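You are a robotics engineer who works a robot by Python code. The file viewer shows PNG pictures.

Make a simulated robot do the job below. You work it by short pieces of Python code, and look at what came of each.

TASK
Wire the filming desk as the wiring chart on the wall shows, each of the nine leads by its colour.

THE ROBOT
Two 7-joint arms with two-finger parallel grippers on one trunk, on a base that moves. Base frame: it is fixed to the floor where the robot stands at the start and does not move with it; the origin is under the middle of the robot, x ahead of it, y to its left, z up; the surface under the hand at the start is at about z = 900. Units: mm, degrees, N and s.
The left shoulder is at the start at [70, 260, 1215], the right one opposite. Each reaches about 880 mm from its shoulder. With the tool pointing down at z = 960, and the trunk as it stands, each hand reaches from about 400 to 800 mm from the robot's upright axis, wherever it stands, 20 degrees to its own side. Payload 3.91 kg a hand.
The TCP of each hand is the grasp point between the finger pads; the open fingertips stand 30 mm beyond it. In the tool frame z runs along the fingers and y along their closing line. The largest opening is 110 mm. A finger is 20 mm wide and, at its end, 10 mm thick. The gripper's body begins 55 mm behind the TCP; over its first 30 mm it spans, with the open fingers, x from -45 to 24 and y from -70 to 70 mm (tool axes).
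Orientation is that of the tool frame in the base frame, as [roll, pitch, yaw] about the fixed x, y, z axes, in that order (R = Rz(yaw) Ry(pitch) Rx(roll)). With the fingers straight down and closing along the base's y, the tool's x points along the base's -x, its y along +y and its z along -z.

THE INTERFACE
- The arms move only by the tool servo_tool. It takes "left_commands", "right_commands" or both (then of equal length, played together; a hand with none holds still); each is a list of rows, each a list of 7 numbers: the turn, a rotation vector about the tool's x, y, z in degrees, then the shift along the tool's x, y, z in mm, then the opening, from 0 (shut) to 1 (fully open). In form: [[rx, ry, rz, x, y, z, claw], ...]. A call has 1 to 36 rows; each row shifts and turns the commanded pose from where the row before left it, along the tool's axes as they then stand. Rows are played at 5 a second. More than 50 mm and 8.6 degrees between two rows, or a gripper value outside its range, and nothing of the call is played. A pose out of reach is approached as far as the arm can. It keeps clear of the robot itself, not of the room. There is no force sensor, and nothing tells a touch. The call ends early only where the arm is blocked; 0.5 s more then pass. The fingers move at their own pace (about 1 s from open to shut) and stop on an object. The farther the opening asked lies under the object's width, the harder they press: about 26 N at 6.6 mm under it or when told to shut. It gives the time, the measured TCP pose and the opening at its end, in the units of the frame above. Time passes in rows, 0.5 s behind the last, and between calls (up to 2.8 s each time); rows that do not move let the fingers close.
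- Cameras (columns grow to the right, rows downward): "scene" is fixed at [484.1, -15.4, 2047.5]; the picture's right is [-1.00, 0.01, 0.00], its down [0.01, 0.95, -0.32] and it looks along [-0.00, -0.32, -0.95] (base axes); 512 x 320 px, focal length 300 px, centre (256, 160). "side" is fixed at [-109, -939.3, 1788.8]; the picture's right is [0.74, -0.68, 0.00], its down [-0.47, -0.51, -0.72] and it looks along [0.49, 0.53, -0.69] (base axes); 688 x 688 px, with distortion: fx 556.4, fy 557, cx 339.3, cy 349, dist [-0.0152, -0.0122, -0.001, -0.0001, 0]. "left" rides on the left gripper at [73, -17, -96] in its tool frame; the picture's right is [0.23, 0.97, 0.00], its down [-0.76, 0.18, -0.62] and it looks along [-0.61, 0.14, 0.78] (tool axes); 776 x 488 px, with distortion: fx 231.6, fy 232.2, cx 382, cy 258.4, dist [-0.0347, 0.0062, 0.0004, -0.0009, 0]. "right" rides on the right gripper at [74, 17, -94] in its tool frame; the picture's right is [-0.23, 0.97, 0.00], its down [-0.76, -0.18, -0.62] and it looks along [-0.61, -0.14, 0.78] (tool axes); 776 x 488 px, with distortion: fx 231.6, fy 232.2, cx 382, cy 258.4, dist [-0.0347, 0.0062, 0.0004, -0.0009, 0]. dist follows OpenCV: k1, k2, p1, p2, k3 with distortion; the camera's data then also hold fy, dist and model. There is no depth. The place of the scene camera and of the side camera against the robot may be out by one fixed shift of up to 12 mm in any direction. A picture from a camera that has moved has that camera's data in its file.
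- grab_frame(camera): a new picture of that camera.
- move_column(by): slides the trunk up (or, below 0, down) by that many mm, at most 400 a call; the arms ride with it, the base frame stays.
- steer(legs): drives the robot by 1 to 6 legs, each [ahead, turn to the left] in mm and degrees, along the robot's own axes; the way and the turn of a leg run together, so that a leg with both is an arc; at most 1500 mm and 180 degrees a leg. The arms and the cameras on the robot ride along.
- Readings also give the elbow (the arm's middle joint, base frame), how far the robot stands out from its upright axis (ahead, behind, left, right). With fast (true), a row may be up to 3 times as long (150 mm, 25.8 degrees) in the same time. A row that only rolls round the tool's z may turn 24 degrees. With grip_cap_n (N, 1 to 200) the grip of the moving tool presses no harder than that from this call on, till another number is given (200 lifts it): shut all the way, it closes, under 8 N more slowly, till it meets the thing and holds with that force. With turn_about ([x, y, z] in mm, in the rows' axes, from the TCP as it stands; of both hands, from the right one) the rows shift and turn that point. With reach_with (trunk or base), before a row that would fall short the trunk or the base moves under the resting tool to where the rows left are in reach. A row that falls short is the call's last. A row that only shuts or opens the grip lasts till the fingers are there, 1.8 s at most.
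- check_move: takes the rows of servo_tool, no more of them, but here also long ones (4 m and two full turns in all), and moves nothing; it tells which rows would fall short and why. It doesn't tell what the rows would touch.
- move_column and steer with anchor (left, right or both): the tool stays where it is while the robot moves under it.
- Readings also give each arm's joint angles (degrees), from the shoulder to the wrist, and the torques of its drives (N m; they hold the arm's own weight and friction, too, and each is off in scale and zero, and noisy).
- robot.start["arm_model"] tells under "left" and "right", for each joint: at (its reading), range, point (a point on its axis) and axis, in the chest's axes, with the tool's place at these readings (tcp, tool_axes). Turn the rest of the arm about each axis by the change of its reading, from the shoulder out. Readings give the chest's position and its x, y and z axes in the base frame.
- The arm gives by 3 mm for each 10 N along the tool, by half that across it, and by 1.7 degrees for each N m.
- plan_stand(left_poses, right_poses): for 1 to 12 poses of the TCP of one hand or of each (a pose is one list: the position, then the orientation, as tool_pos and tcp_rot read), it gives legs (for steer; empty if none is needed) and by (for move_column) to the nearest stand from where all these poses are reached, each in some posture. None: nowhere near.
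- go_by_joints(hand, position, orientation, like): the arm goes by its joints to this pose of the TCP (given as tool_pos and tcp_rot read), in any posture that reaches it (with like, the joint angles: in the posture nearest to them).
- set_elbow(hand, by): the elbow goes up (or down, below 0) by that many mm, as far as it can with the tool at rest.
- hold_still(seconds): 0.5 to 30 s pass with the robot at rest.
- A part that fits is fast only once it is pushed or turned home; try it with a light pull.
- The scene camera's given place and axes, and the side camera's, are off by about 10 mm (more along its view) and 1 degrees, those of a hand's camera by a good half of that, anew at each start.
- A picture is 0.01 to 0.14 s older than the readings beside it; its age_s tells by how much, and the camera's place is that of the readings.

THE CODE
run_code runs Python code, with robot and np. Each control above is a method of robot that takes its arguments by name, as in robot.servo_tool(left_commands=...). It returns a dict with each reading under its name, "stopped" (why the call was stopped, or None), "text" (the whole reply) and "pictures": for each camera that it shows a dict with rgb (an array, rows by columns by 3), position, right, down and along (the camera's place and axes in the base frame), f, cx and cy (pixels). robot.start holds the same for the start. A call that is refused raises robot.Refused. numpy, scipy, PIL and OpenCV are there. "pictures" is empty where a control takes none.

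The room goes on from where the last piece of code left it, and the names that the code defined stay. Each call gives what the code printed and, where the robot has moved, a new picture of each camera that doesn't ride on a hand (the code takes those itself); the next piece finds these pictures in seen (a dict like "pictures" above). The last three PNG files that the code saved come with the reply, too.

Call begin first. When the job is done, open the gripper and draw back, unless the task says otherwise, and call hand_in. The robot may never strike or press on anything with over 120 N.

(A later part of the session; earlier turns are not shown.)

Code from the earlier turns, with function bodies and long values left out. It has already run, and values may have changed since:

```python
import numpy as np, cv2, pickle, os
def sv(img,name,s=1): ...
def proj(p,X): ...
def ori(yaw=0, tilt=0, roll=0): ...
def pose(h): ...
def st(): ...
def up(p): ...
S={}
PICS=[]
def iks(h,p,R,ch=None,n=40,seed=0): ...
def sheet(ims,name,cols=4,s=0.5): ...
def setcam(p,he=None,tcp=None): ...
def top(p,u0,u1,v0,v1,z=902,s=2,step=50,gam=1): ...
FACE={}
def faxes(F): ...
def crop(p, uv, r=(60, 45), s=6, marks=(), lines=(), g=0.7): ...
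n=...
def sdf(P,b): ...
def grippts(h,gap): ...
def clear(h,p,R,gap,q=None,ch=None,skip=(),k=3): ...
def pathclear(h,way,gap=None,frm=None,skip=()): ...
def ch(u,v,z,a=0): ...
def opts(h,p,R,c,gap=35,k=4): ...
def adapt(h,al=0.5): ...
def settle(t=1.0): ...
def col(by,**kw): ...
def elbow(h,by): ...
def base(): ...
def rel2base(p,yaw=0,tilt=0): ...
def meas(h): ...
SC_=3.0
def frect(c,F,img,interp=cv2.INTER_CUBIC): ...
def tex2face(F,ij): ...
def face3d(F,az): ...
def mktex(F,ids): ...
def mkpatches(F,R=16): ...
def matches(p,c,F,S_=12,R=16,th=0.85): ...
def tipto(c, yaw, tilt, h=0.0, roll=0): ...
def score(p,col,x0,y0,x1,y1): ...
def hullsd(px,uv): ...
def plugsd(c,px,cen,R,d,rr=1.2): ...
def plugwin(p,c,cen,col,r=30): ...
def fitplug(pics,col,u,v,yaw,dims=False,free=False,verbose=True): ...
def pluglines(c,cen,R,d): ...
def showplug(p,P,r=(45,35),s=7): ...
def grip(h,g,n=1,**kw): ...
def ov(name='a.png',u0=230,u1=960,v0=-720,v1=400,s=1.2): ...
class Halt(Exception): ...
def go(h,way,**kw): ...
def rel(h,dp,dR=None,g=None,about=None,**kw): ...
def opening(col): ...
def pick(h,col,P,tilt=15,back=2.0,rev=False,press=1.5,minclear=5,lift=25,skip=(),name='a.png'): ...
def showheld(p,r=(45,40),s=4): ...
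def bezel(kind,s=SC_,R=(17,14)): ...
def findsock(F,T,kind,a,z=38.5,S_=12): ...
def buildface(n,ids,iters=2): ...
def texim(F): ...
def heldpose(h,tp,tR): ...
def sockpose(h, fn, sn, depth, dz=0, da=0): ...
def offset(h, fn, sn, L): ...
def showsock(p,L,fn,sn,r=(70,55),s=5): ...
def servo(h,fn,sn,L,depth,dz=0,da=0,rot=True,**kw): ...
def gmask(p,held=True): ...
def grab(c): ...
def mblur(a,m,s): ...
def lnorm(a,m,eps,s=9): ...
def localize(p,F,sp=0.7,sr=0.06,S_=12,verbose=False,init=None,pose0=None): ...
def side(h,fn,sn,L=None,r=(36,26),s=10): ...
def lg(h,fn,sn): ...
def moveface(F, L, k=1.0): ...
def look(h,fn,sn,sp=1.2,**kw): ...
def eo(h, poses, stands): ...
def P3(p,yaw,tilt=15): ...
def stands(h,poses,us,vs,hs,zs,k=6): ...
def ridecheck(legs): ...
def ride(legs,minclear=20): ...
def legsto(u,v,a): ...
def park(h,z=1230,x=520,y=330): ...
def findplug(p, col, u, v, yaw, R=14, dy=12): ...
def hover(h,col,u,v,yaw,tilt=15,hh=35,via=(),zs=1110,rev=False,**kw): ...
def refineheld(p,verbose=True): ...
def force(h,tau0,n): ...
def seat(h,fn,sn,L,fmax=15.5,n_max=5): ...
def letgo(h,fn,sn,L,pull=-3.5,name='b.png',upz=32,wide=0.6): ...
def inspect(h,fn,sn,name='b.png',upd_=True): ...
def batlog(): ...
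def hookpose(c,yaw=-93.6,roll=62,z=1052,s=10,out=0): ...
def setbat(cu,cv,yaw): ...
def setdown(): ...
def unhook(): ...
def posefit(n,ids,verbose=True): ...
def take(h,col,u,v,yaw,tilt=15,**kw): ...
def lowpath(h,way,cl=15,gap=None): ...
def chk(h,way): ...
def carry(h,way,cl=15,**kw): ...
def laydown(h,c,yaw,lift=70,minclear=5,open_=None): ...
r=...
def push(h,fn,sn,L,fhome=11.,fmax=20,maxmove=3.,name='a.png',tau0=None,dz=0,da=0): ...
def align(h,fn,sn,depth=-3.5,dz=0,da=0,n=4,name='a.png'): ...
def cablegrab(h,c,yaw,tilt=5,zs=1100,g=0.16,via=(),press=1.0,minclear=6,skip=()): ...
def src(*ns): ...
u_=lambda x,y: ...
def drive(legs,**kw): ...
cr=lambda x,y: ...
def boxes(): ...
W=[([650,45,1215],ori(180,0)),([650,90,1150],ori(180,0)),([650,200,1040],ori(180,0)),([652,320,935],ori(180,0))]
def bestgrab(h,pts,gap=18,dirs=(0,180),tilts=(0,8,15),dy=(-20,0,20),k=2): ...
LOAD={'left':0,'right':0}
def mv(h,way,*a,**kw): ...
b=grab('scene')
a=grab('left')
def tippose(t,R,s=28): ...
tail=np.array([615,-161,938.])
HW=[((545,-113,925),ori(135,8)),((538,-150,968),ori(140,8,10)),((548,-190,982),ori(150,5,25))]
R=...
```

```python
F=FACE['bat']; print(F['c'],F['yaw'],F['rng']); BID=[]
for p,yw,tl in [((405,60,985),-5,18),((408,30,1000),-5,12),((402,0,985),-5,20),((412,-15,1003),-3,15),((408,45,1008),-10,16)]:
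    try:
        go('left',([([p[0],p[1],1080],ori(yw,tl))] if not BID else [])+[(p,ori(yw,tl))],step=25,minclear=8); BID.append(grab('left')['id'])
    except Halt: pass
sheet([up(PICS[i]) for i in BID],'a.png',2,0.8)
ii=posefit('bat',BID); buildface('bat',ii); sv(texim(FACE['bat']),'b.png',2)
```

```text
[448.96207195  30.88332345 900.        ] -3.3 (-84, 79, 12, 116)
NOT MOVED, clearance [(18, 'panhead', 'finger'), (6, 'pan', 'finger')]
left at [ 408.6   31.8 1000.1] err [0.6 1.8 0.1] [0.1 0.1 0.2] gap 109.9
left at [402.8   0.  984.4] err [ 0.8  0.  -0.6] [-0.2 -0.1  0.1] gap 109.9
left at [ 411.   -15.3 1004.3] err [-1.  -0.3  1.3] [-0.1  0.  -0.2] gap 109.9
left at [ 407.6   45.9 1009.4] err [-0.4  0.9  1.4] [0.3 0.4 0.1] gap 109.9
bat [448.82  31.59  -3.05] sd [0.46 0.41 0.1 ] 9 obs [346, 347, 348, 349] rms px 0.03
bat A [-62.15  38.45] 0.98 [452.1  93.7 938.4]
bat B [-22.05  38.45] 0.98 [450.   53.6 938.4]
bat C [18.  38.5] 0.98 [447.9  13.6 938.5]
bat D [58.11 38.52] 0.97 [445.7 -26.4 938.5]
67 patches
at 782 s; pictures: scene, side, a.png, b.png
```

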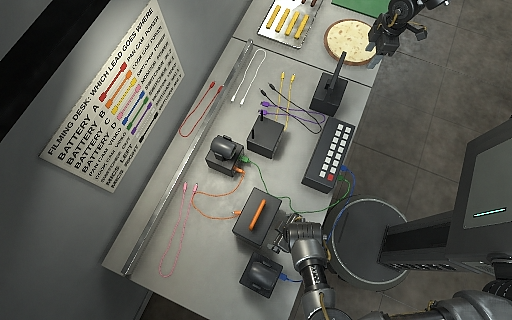

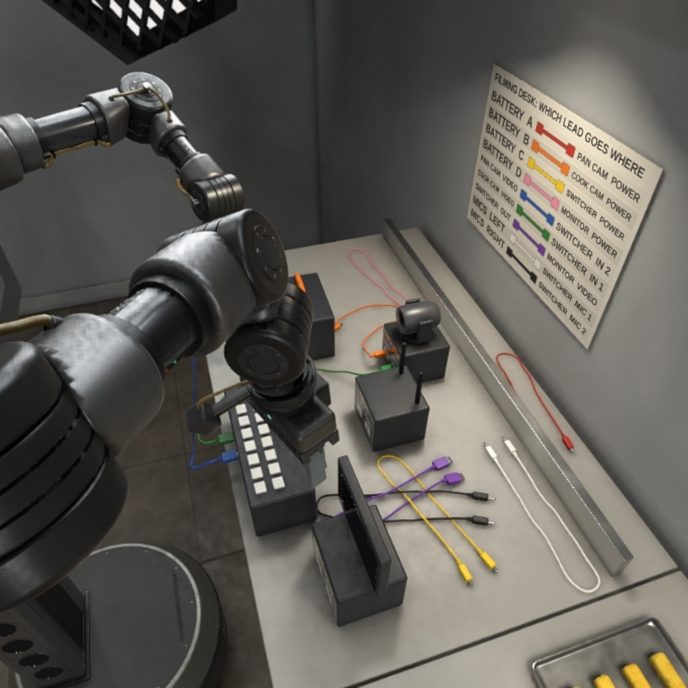

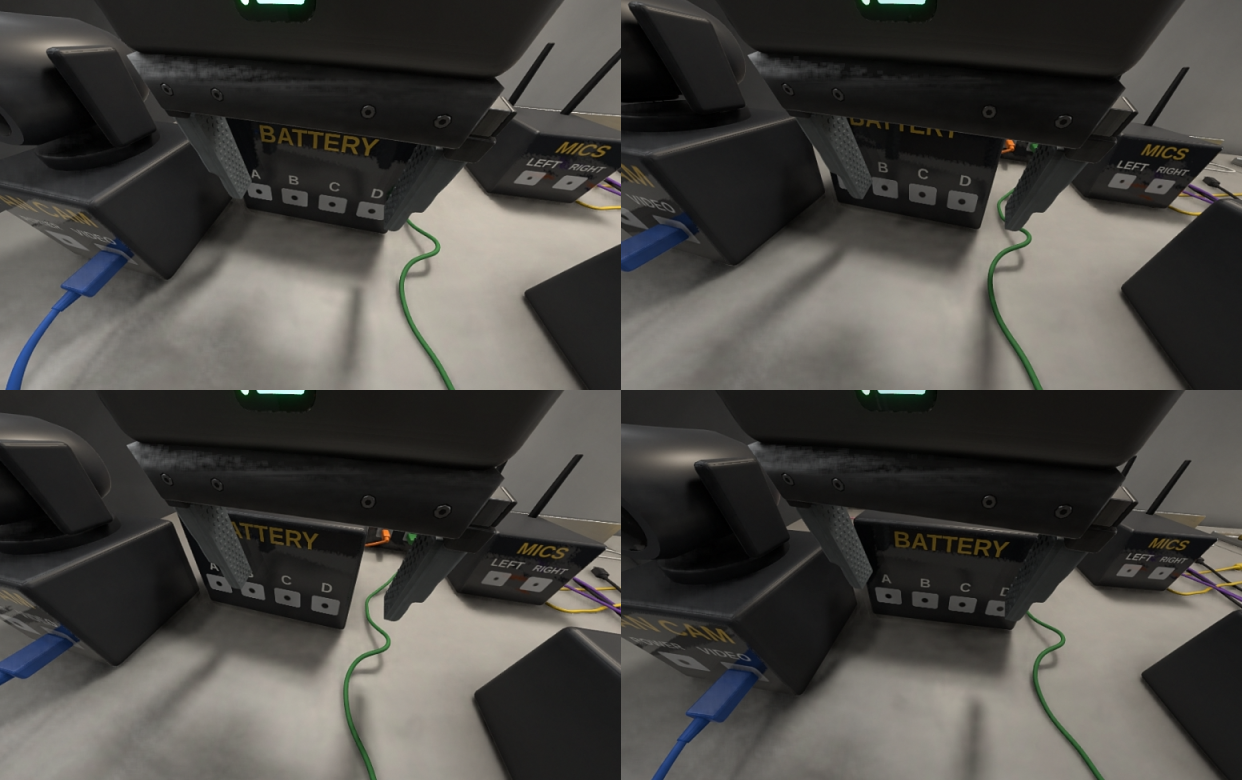

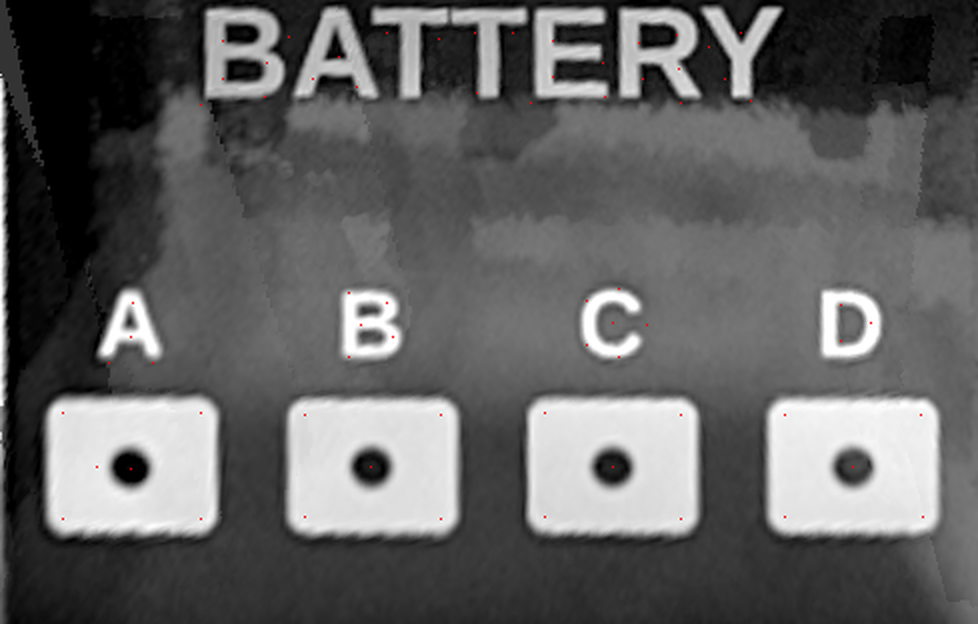

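```python
F=FACE['bat']; z=F['rng'][3]-np.arange(F['tex'].shape[0])/SC_; F['texok'][(z>73)&(z<98)]=False; F['texok'][:,:18]=False
go('left',[([400,40,1130],ori(-20,10),0.2)],step=30)
MICID=[]
go('right',[([430,-380,1200],ori(15,8),1.0),([500,-275,1090],ori(10,12))],step=35)
for p,yw,tl in [((505,-262,1000),8,15),((512,-275,1010),5,10),((495,-270,995),5,24),((515,-255,1000),10,20)]:
    try:
        go('right',[(p,ori(yw,tl))],step=20,minclear=7); MICID.append(grab('right')['id'])
    except Halt: pass
sheet([up(PICS[i]) for i in MICID],'a.png',2,0.8)
ii=posefit('mic',MICID); buildface('mic',ii); sv(texim(FACE['mic']),'b.png',2)
```

```text
left at [ 399.3   37.6 1130.4] err [-0.7 -2.4  0.4] [ 0.1 -0.1  0.1] gap 22.0
right at [ 498.2 -276.7 1090.9] err [-1.8 -1.7  0.9] [ 0.1 -0.2  0. ] gap 110.0
right at [ 505.1 -261.2 1000.3] err [0.1 0.8 0.3] [0.1 0.3 0.3] gap 110.0
right at [ 513.2 -275.9 1010.1] err [ 1.2 -0.9  0.1] [ 0. -0.  0.] gap 110.0
right at [ 495.5 -269.3  994.7] err [ 0.5  0.7 -0.3] [-0.1 -0.2 -0. ] gap 110.0
NOT MOVED, clearance [(-1, 'mic', 'finger')]
mic [ 543.24 -267.38   -0.72] sd [0.56 0.47 0.11] 6 obs [350, 351, 352] rms px 0.02
mic LEFT [-20.54  38.48] 0.97 [ 543.5 -246.8  938.5]
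mic RIGHT [29.53 38.46] 0.97 [ 542.9 -296.9  938.5]
54 patches
at 789 s; pictures: scene, side, a.png, b.png
```

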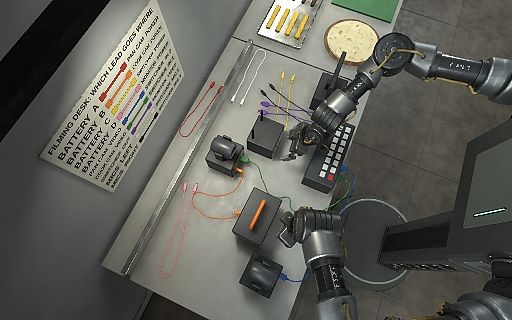

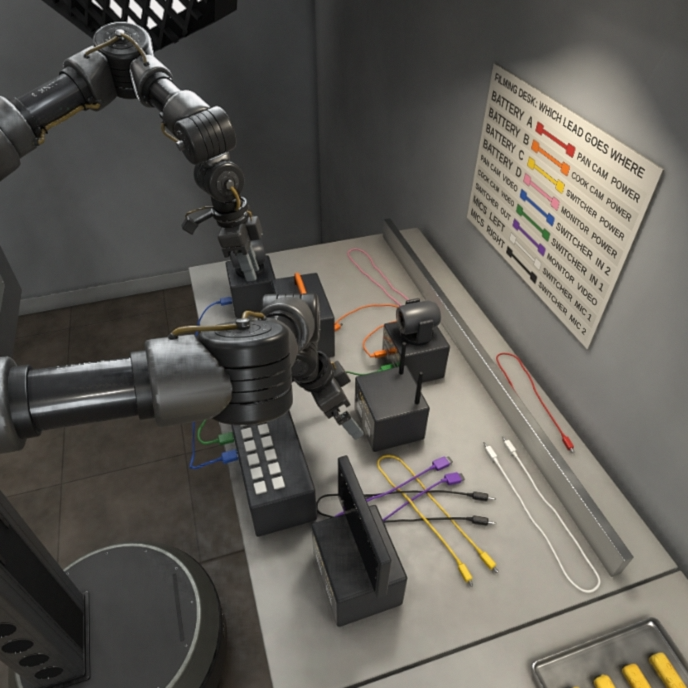

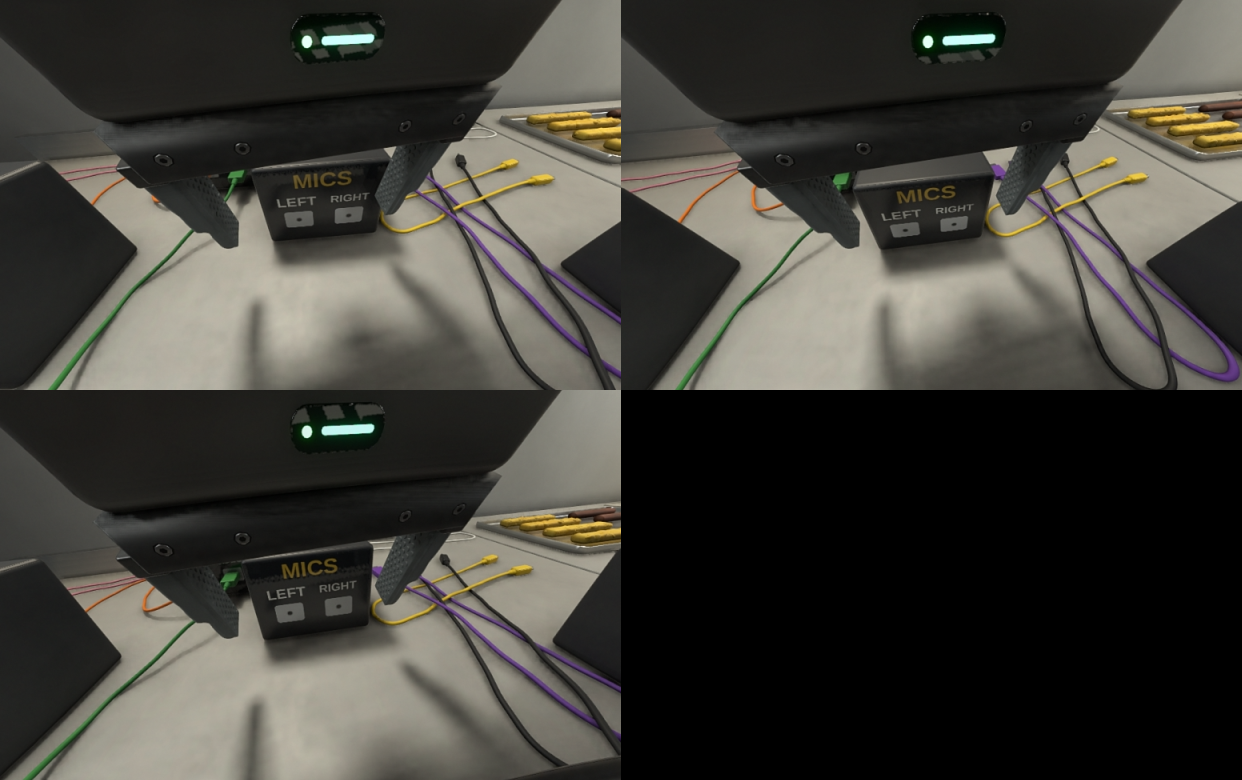

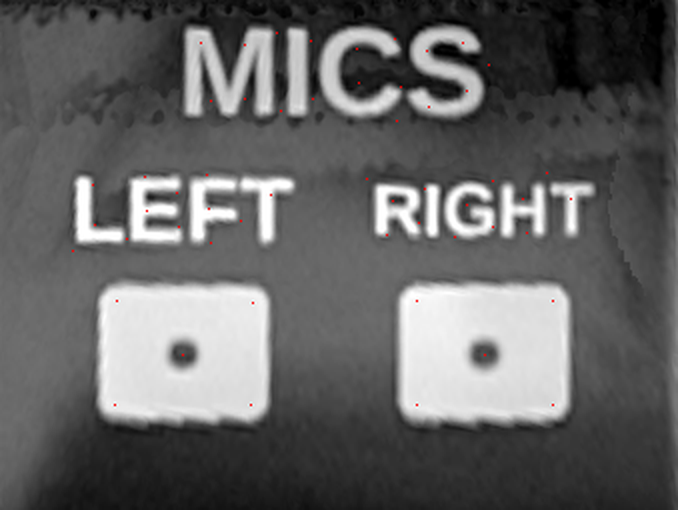

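```python
go('right',[([480,-280,1070],ori(30,15)),([485,-270,1040],ori(85,15))],step=30)
F=FACE['bat']; n,r=faxes(F); bc=F['c']+n*53.5-r*2.2; print(bc)
p,R=hookpose(bc[:2],yaw=F['yaw']-90,z=1052.3,roll=68,s=11,out=50)
W=[([410,20,1150],ori(-60,5,25)),([425,25,1120],ori(-90,0,60)),(p,R,0.2)]
print(pathclear('left',W),chk('left',W))
go('left',W,step=25,minclear=10)
a=grab('left'); b=grab('right'); sheet([up(a),up(b)],'a.png',1,1.3); st()
```

```text
NOT MOVED, clearance [(17, 'mic', 'finger'), (8, 'mic', 'finger')]
Traceback (most recent call last):
  File "code163", line 1, in <module>
    go('right',[([480,-280,1070],ori(30,15)),([485,-270,1040],ori(85,15))],step=30)
    ~~^^^^^^^^^^^^^^^^^^^^^^^^^^^^^^^^^^^^^^^^^^^^^^^^^^^^^^^^^^^^^^^^^^^^^^^^^^^^^
  File "code49", line 5, in go
    if not _go(h,way,**kw): raise Halt('move not made or stopped')
                            ^^^^^^^^^^^^^^^^^^^^^^^^^^^^^^^^^^^^^^
Halt: move not made or stopped
at 789 s; pictures: none, as the robot has not moved
```

```python
go('right',[([475,-280,1070],ori(30,15)),([472,-275,1050],ori(85,15))],step=30)
F=FACE['bat']; n,r=faxes(F); bc=F['c']+n*53.5-r*2.2; print(bc)
p,R=hookpose(bc[:2],yaw=F['yaw']-90,z=1052.3,roll=68,s=11,out=50)
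W=[([410,10,1160],ori(-60,5,25)),([425,20,1130],ori(-90,0,60)),(p,R,0.2)]
print(pathclear('left',W),chk('left',W))
go('left',W,step=25,minclear=10)
a=grab('left'); b=grab('right'); sheet([up(a),up(b)],'a.png',1,1.3); st()
```

```text
right at [ 471.5 -273.  1049.5] err [-0.5  2.  -0.5] [-0.   0.   0.1] gap 110.0
[502.3571933   30.94184489 900.        ]
[(87, 'bathandle', 'finger'), (66, 'bathandle', 'finger'), (20, 'panhead', 'camera')] left hand would fall short: row 3 (row 3: joint 3 at its end (1 is at the shoulder); short by 48.0 mm and 7.0 degrees; another posture of the arm reaches the last pose; with reach_with the robot looks for a place from which the rows are in reach)
NOT MOVED left hand would fall short: row 3 (row 3: joint 3 at its end (1 is at the shoulder); short by 48.0 mm and 7.0 degrees; another posture of the arm reaches the last pose; with reach_with the robot looks for a place from which the rows are in reach)
Traceback (most recent call last):
  File "code164", line 6, in <module>
    go('left',W,step=25,minclear=10)
    ~~^^^^^^^^^^^^^^^^^^^^^^^^^^^^^^
  File "code49", line 5, in go
    if not _go(h,way,**kw): raise Halt('move not made or stopped')
                            ^^^^^^^^^^^^^^^^^^^^^^^^^^^^^^^^^^^^^^
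Halt: move not made or stopped
at 792 s; pictures: scene, side
```

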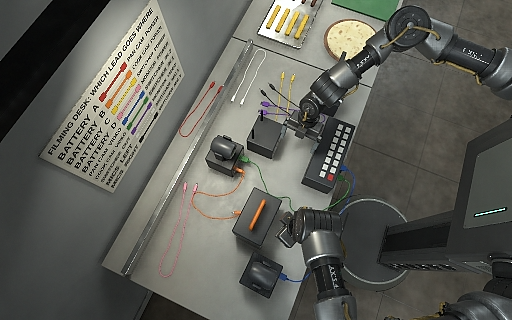

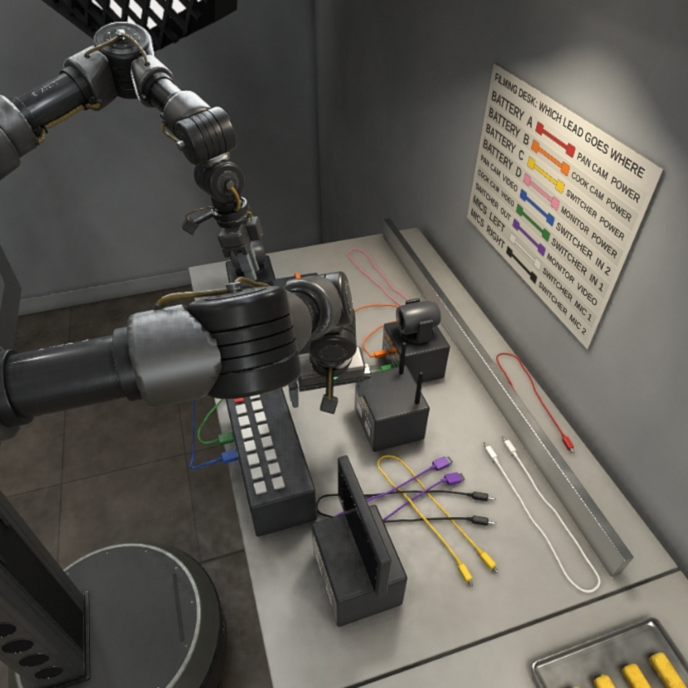

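```python
st(); good=[]
for v1 in [([400,0,1060],ori(-30,10,0)),([400,-30,1040],ori(-20,20,0)),([420,0,1090],ori(-10,35,0)),([420,-20,1080],ori(-60,5,10)),([400,-40,1020],ori(-20,15,0))]:
  for v2 in [([425,10,1075],ori(-90,0,35)),([425,10,1080],ori(-60,25,40)),([430,0,1080],ori(-30,45,20)),([420,-10,1050],ori(-70,10,40))]:
    W=[v1,v2,(p,R,0.2)]; t=chk('left',W); c=pathclear('left',W)
    print(v1[0],v2[0],min(c),t[:70])
    if t.startswith('every') and min(c)[0]>=10: good.append(W)
print(len(good))
```

```text
left [ 400.1   39.2 1129.3] ytr [-19.9  10.1   0.1] gap 22.0 q [105.8, 36.2, -116.7, 110.3, -63.4, -1.9, 142.1] elb [ 252.  250. 1472.]
right [ 471.5 -273.  1049.5] ytr [85.1 15.   0. ] gap 110.0 q [95.6, 8.6, -124.0, 76.1, -43.7, 16.3, 78.7] elb [ 323. -502. 1414.]
base [-127. -211.] 0.3 chest z 1395.9 t 791.7 None
[400, 0, 1060] [425, 10, 1075] (19, 'bat', 'finger') every row is in reach
[400, 0, 1060] [425, 10, 1080] (20, 'panhead', 'camera') every row is in reach
[400, 0, 1060] [430, 0, 1080] (20, 'panhead', 'camera') every row is in reach
[400, 0, 1060] [420, -10, 1050] (7, 'bat', 'finger') left hand would fall short: row 3 (row 3: joint 3 at its end (1 is at 
[400, -30, 1040] [425, 10, 1075] (12, 'bat', 'finger') every row is in reach
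[400, -30, 1040] [425, 10, 1080] (14, 'bat', 'finger') every row is in reach
[400, -30, 1040] [430, 0, 1080] (13, 'bat', 'finger') every row is in reach
[400, -30, 1040] [420, -10, 1050] (7, 'bat', 'finger') left hand would fall short: row 3 (row 3: joint 3 at its end (1 is at 
[420, 0, 1090] [425, 10, 1075] (19, 'bat', 'finger') every row is in reach
[420, 0, 1090] [425, 10, 1080] (20, 'panhead', 'camera') every row is in reach
[420, 0, 1090] [430, 0, 1080] (20, 'panhead', 'camera') every row is in reach
[420, 0, 1090] [420, -10, 1050] (7, 'bat', 'finger') left hand would fall short: row 3 (row 3: joint 3 at its end (1 is at 
[420, -20, 1080] [425, 10, 1075] (19, 'bat', 'finger') every row is in reach
[420, -20, 1080] [425, 10, 1080] (20, 'panhead', 'camera') every row is in reach
[420, -20, 1080] [430, 0, 1080] (20, 'panhead', 'camera') every row is in reach
[420, -20, 1080] [420, -10, 1050] (7, 'bat', 'finger') left hand would fall short: row 3 (row 3: joint 3 at its end (1 is at 
[400, -40, 1020] [425, 10, 1075] (5, 'bat', 'finger') every row is in reach
[400, -40, 1020] [425, 10, 1080] (8, 'bat', 'finger') every row is in reach
[400, -40, 1020] [430, 0, 1080] (5, 'bat', 'finger') every row is in reach
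[400, -40, 1020] [420, -10, 1050] (1, 'bat', 'finger') left hand would fall short: row 3 (row 3: joint 3 at its end (1 is at 
12
at 792 s; pictures: scene, side
```

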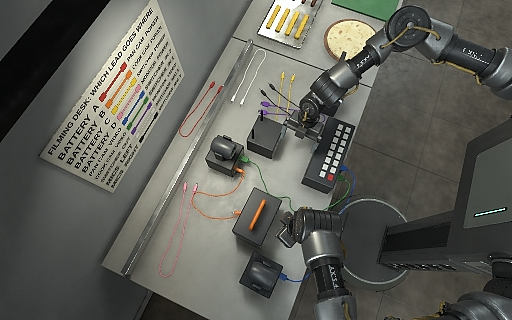

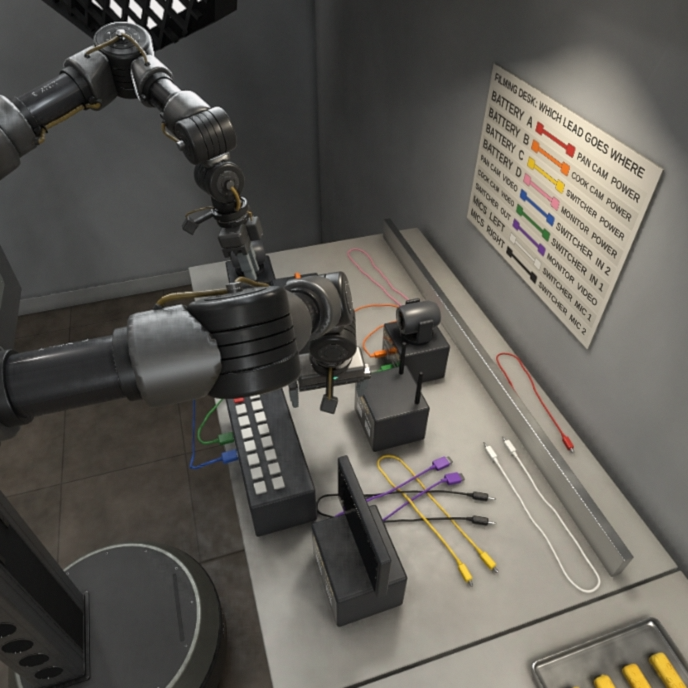

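```python
go('left',[([420,-20,1080],ori(-60,5,10)),([425,10,1075],ori(-90,0,35)),(p,R,0.2)],step=20,minclear=10)
a=grab('left'); b=grab('right'); st()
hb=lambda c:[(proj(c,bc+[0,0,152.3]+r*s),proj(c,bc+[0,0,152.3]+r*(s+10)),(0,255,0)) for s in range(-50,50,20)]
sheet([crop(a,(388,244),(388,244),1.3,lines=hb(setcam(a))),crop(b,(388,244),(388,244),1.3,lines=hb(setcam(b)))],'a.png',1,1)
```

```text
left at [ 447.1   34.5 1075.5] err [1.2 0.6 0.3] [-0.1  0.1 -0.2] gap 22.0
left [ 447.1   34.5 1075.5] ytr [-93.    0.3  67.9] gap 22.0 q [81.2, 35.2, -146.6, 115.4, 68.4, -65.8, -22.4] elb [ 250.  254. 1321.]
right [ 471.2 -273.  1049.9] ytr [84.8 14.9 -0.2] gap 110.0 q [95.9, 8.7, -123.9, 76.4, -43.9, 16.3, 79.0] elb [ 323. -502. 1414.]
base [-127. -211.] 0.4 chest z 1394.0 t 796.5 None
at 797 s; pictures: scene, side, a.png
```

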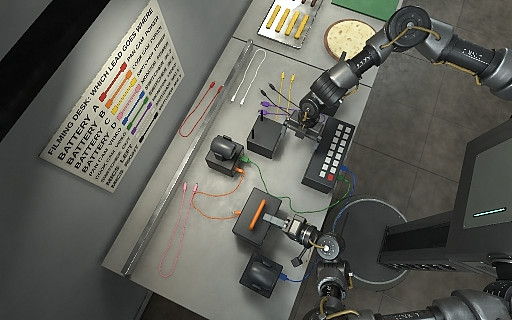

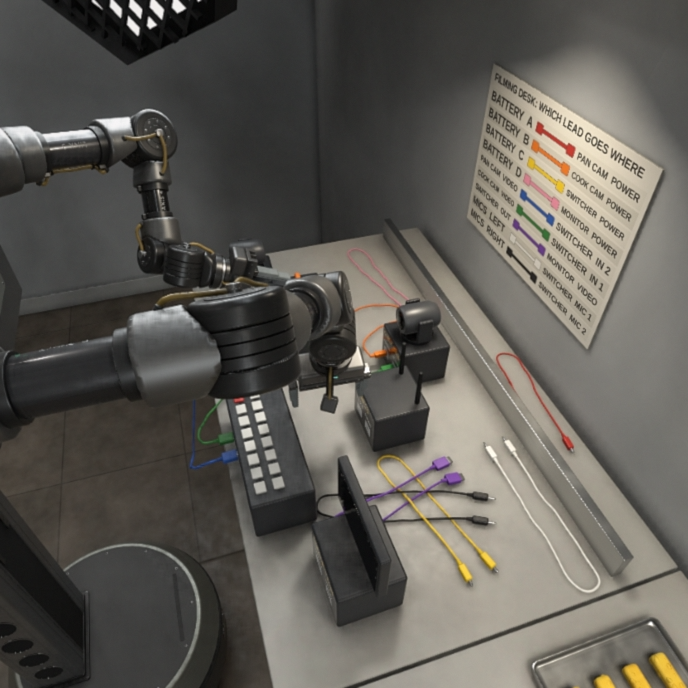

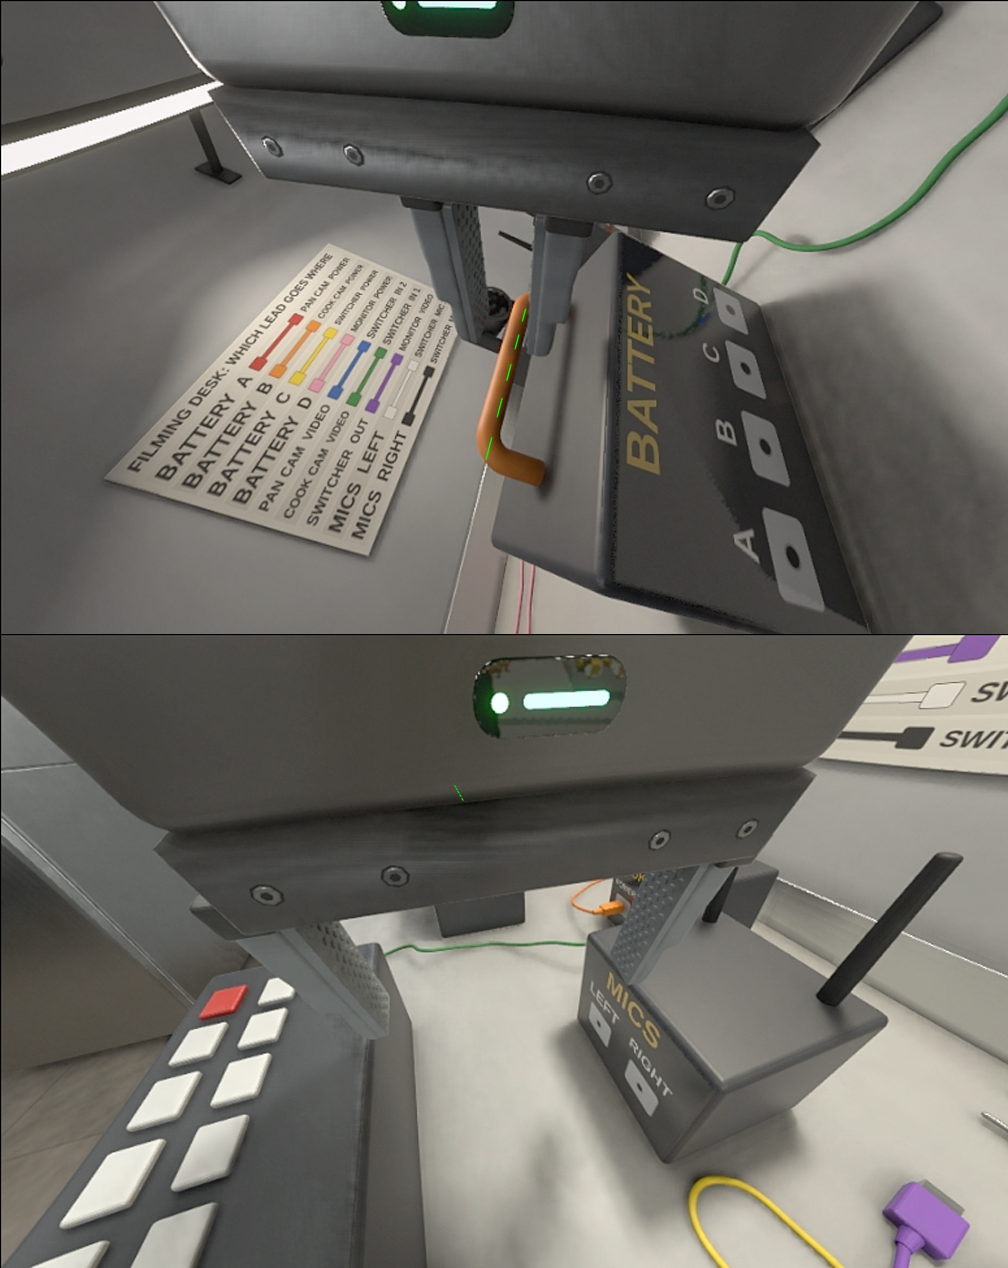

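```python
elbow('left',-90)
if S['left_joint angles'][2]<-120: elbow('left',-50)
go('right',[([472,-235,1040],ori(88,38))],step=20)
b=grab('right'); sv(crop(b,proj(setcam(b),[520,-80,920]),(110,70),4.5),'a.png'); st()
p1,R=hookpose(bc[:2],yaw=F['yaw']-90,z=1052.3,roll=68,s=11)
print(chk('left',[(p1,R),(p1+[0,0,20],R),(p1+[26,-98,10],R)]))
```

```text
elbow [ 166.  301. 1228.] [55.6, 46.2, -104.9, 116.5, 51.8, -59.8, -39.2] None
right at [ 471.4 -234.9 1039.7] err [-0.6  0.1 -0.3] [-0.  -0.1 -0.3] gap 110.0
left [ 447.4   34.4 1075.6] ytr [-93.2   0.   67.9] gap 22.0 q [55.6, 46.3, -104.9, 116.5, 51.5, -59.6, -39.0] elb [ 166.  301. 1228.]
right [ 471.4 -234.9 1039.7] ytr [87.7 38.  -0.1] gap 110.0 q [86.4, 16.9, -116.1, 76.6, -27.3, 17.9, 70.4] elb [ 315. -557. 1359.]
base [-127. -211.] 0.3 chest z 1394.1 t 799.6 None
every row is in reach
at 800 s; pictures: scene, side, a.png
```

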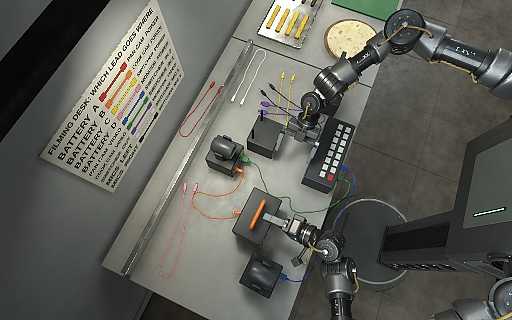

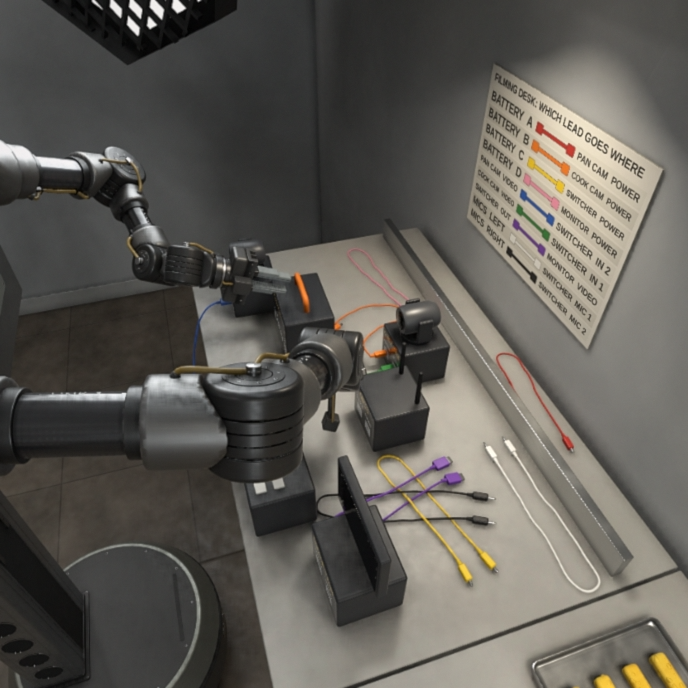

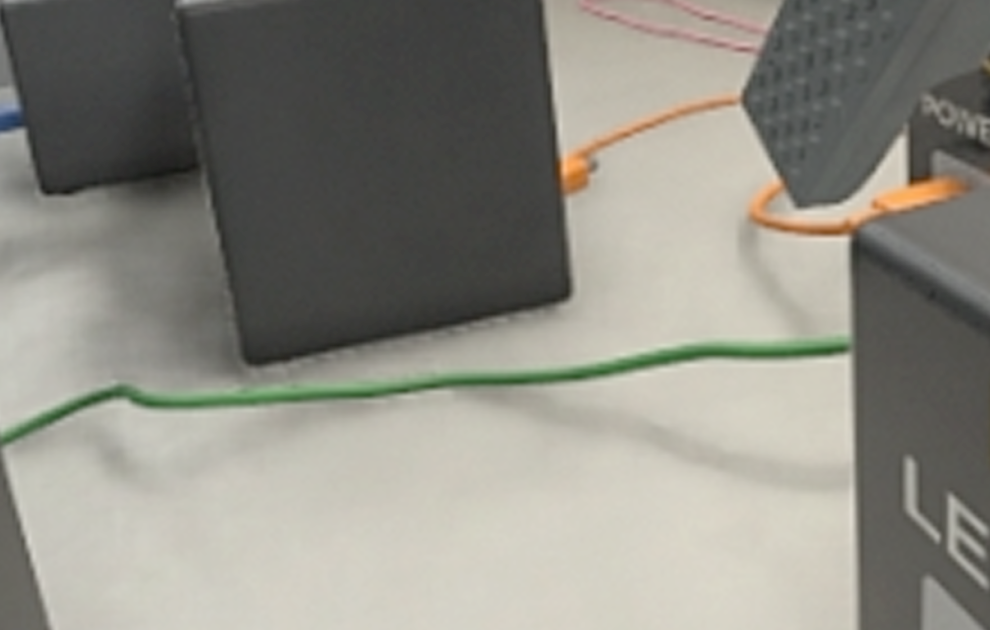

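```python
go('left',[(p1,R)],step=8,minclear=-50,skip=('bat','bathandle'),al=0); settle(.5)
t0=np.array(S['left_joint torques']); LOAD['left']=1
print(grip('left',0)); batlog(); ims=[]
ob=lambda:(lambda b:crop(b,proj(setcam(b),[520,-90,925]),(100,62),3))(grab('right'))
for k in range(4):
    rel('left',[0,0,3.5],step=2); batlog(); ims.append(ob())
sheet(ims,'a.png',2,1)
```

```text
left at [ 491.4   31.1 1056.3] err [-0.7 -0.4 -0.1] [ 0.   0.1 -0.2] gap 22.0
11.6
[ 491.4   31.1 1055.8] cmd [ 492.2   31.5 1056.4] F up 3.9 F v 0.5 11.6
[ 491.4   31.1 1055.9] cmd [ 492.2   31.5 1059.9] F up 11.4 F v 2.5 11.6
[ 491.4   31.1 1055.9] cmd [ 492.2   31.5 1063.4] F up 17.1 F v 3.4 11.6
[ 491.5   31.  1056. ] cmd [ 492.2   31.5 1066.9] F up 23.2 F v 2.4 11.6
[ 493.4   32.5 1059.5] cmd [ 492.2   31.5 1070.4] F up 31.9 F v -2.2 11.6
at 806 s; pictures: scene, side, a.png
```

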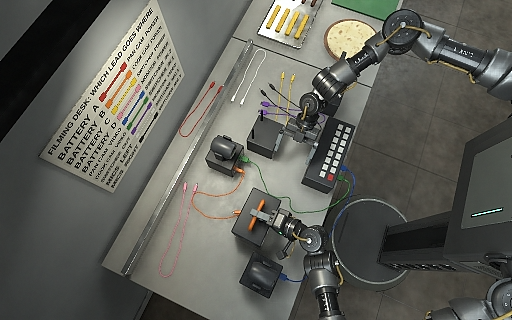

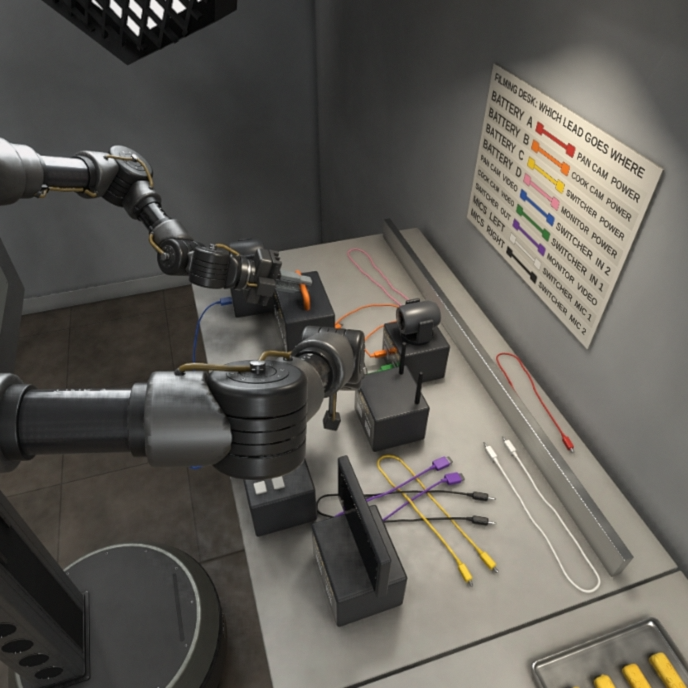

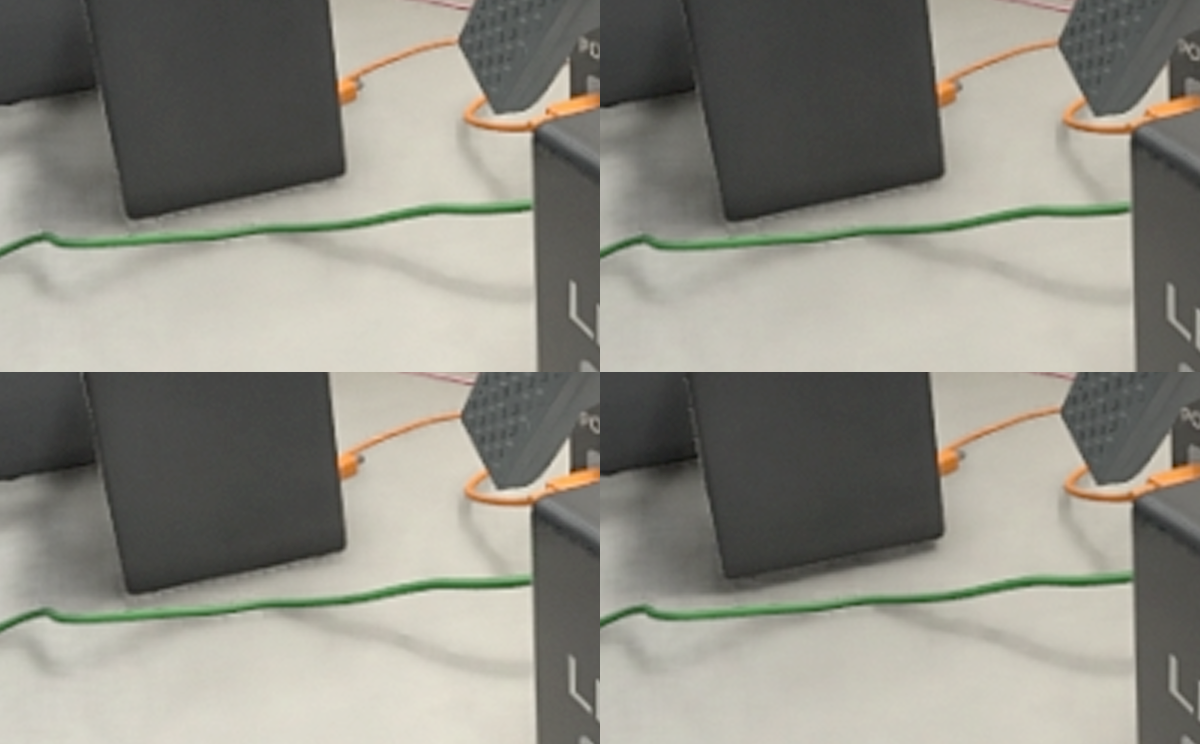

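```python
ims=[]
rel('left',[5,-13,0],step=4); batlog(); ims.append(ob())
for k in range(5):
    rel('left',[0,0,-1.5],step=1.5); batlog()
    if pose('left')[0][2]<1056.6 or force('left',t0,np.array([0,0,1.]))<24: break
ims.append(ob())
for k in range(4):
    rel('left',[1.5,-7,0],step=2.5); batlog(); ims.append(ob())
sheet(ims,'a.png',2,1)
```

```text
[ 496.8   18.3 1071.2] cmd [ 497.2   18.5 1070.4] F up 31.5 F v -3.0 11.6
[ 495.6   19.9 1067.5] cmd [ 497.2   18.5 1068.9] F up 31.0 F v -2.7 11.6
[ 495.8   19.5 1067. ] cmd [ 497.2   18.5 1067.4] F up 30.8 F v -2.6 11.6
[ 495.3   19.9 1065.5] cmd [ 497.2   18.5 1065.9] F up 31.2 F v -2.5 11.6
[ 495.2   18.3 1064.6] cmd [ 497.2   18.5 1064.4] F up 30.7 F v -2.2 11.6
[ 495.4   18.  1063.7] cmd [ 497.2   18.5 1062.9] F up 31.2 F v -2.3 11.6
[ 497.6   12.5 1062.3] cmd [ 498.7   11.5 1062.9] F up 31.2 F v -3.1 11.6
[ 499.4    5.2 1062.6] cmd [ 500.2    4.5 1062.9] F up 30.5 F v -2.8 11.6
[ 500.5   -2.4 1062.4] cmd [ 501.7   -2.5 1062.9] F up 30.5 F v -2.9 11.6
[ 502.4  -10.  1061.7] cmd [ 503.2   -9.5 1062.9] F up 30.7 F v -3.9 11.6
at 815 s; pictures: scene, side, a.png
```

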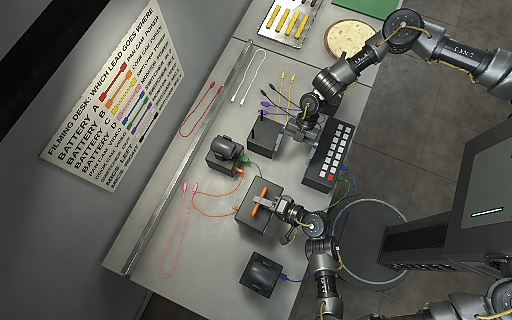

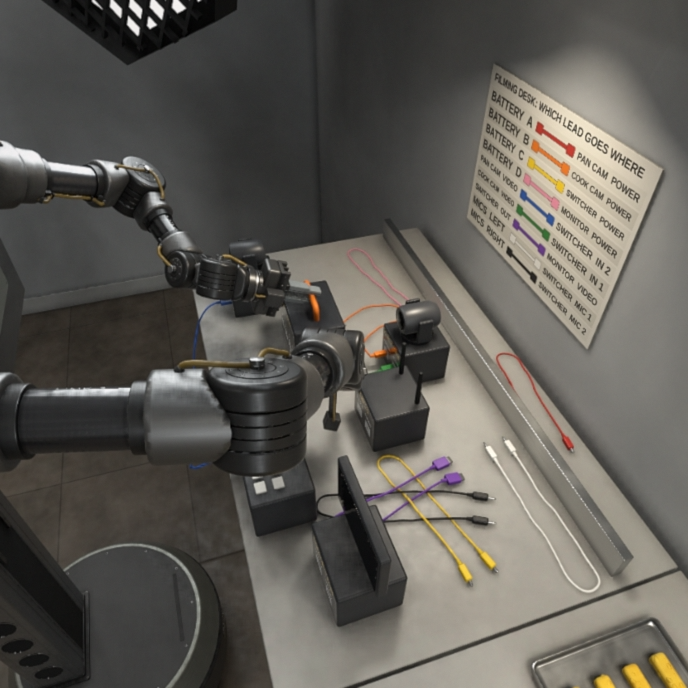

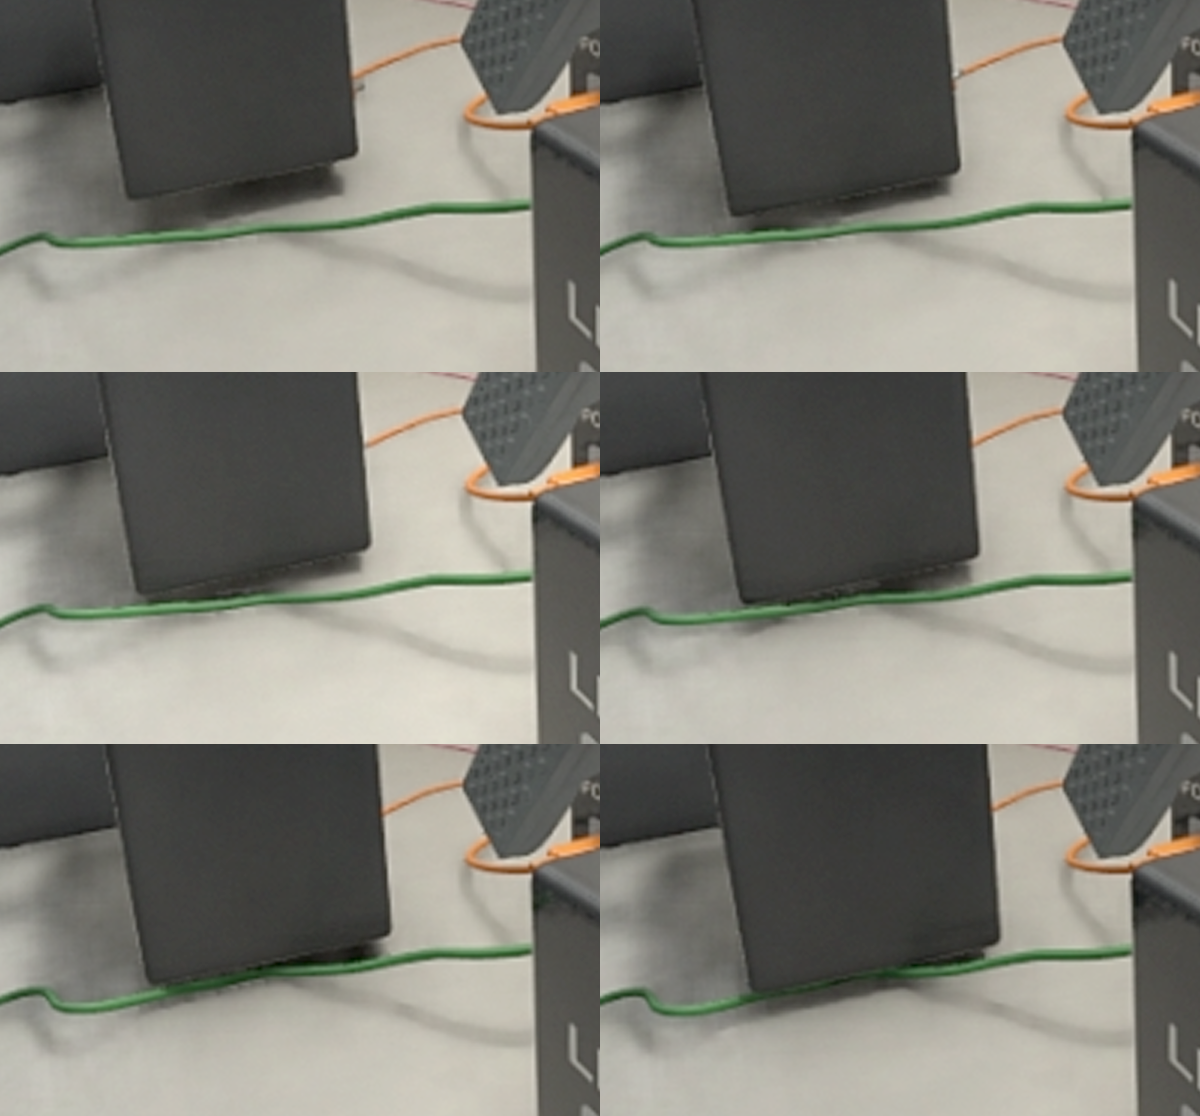

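```python
ims=[]
rel('left',[0,20,0],step=4); batlog(); ims.append(ob())
fz=lambda:force('left',t0,np.array([0,0,1.]))
for k in range(8):
    rel('left',[0,0,-1.3],step=1.5); batlog()
    if fz()<28: break
ims.append(ob())
for k in range(4):
    rel('left',[1.0,-7,0],step=2.5); batlog(); ims.append(ob())
sheet(ims,'a.png',2,1)
```

```text
[ 501.5   12.  1062.3] cmd [ 503.2   10.5 1062.9] F up 31.5 F v -2.8 11.6
[ 501.9   11.  1061. ] cmd [ 503.2   10.5 1061.6] F up 30.2 F v -2.5 11.6
[ 502.8   10.3 1059.6] cmd [ 503.2   10.5 1060.3] F up 28.3 F v -2.3 11.6
[ 502.6   10.7 1059.3] cmd [ 503.2   10.5 1059. ] F up 27.2 F v -1.9 11.6
[ 502.     4.7 1059.4] cmd [ 504.2    3.5 1059. ] F up 31.3 F v -3.2 11.6
[ 504.3   -3.8 1057.9] cmd [ 505.2   -3.5 1059. ] F up 31.3 F v -3.1 11.6
[ 504.2   -8.3 1058.1] cmd [ 506.2  -10.5 1059. ] F up 31.4 F v -3.4 11.6
[ 505.2  -17.8 1057.2] cmd [ 507.2  -17.5 1059. ] F up 31.6 F v -3.6 11.6
at 823 s; pictures: scene, side, a.png
```

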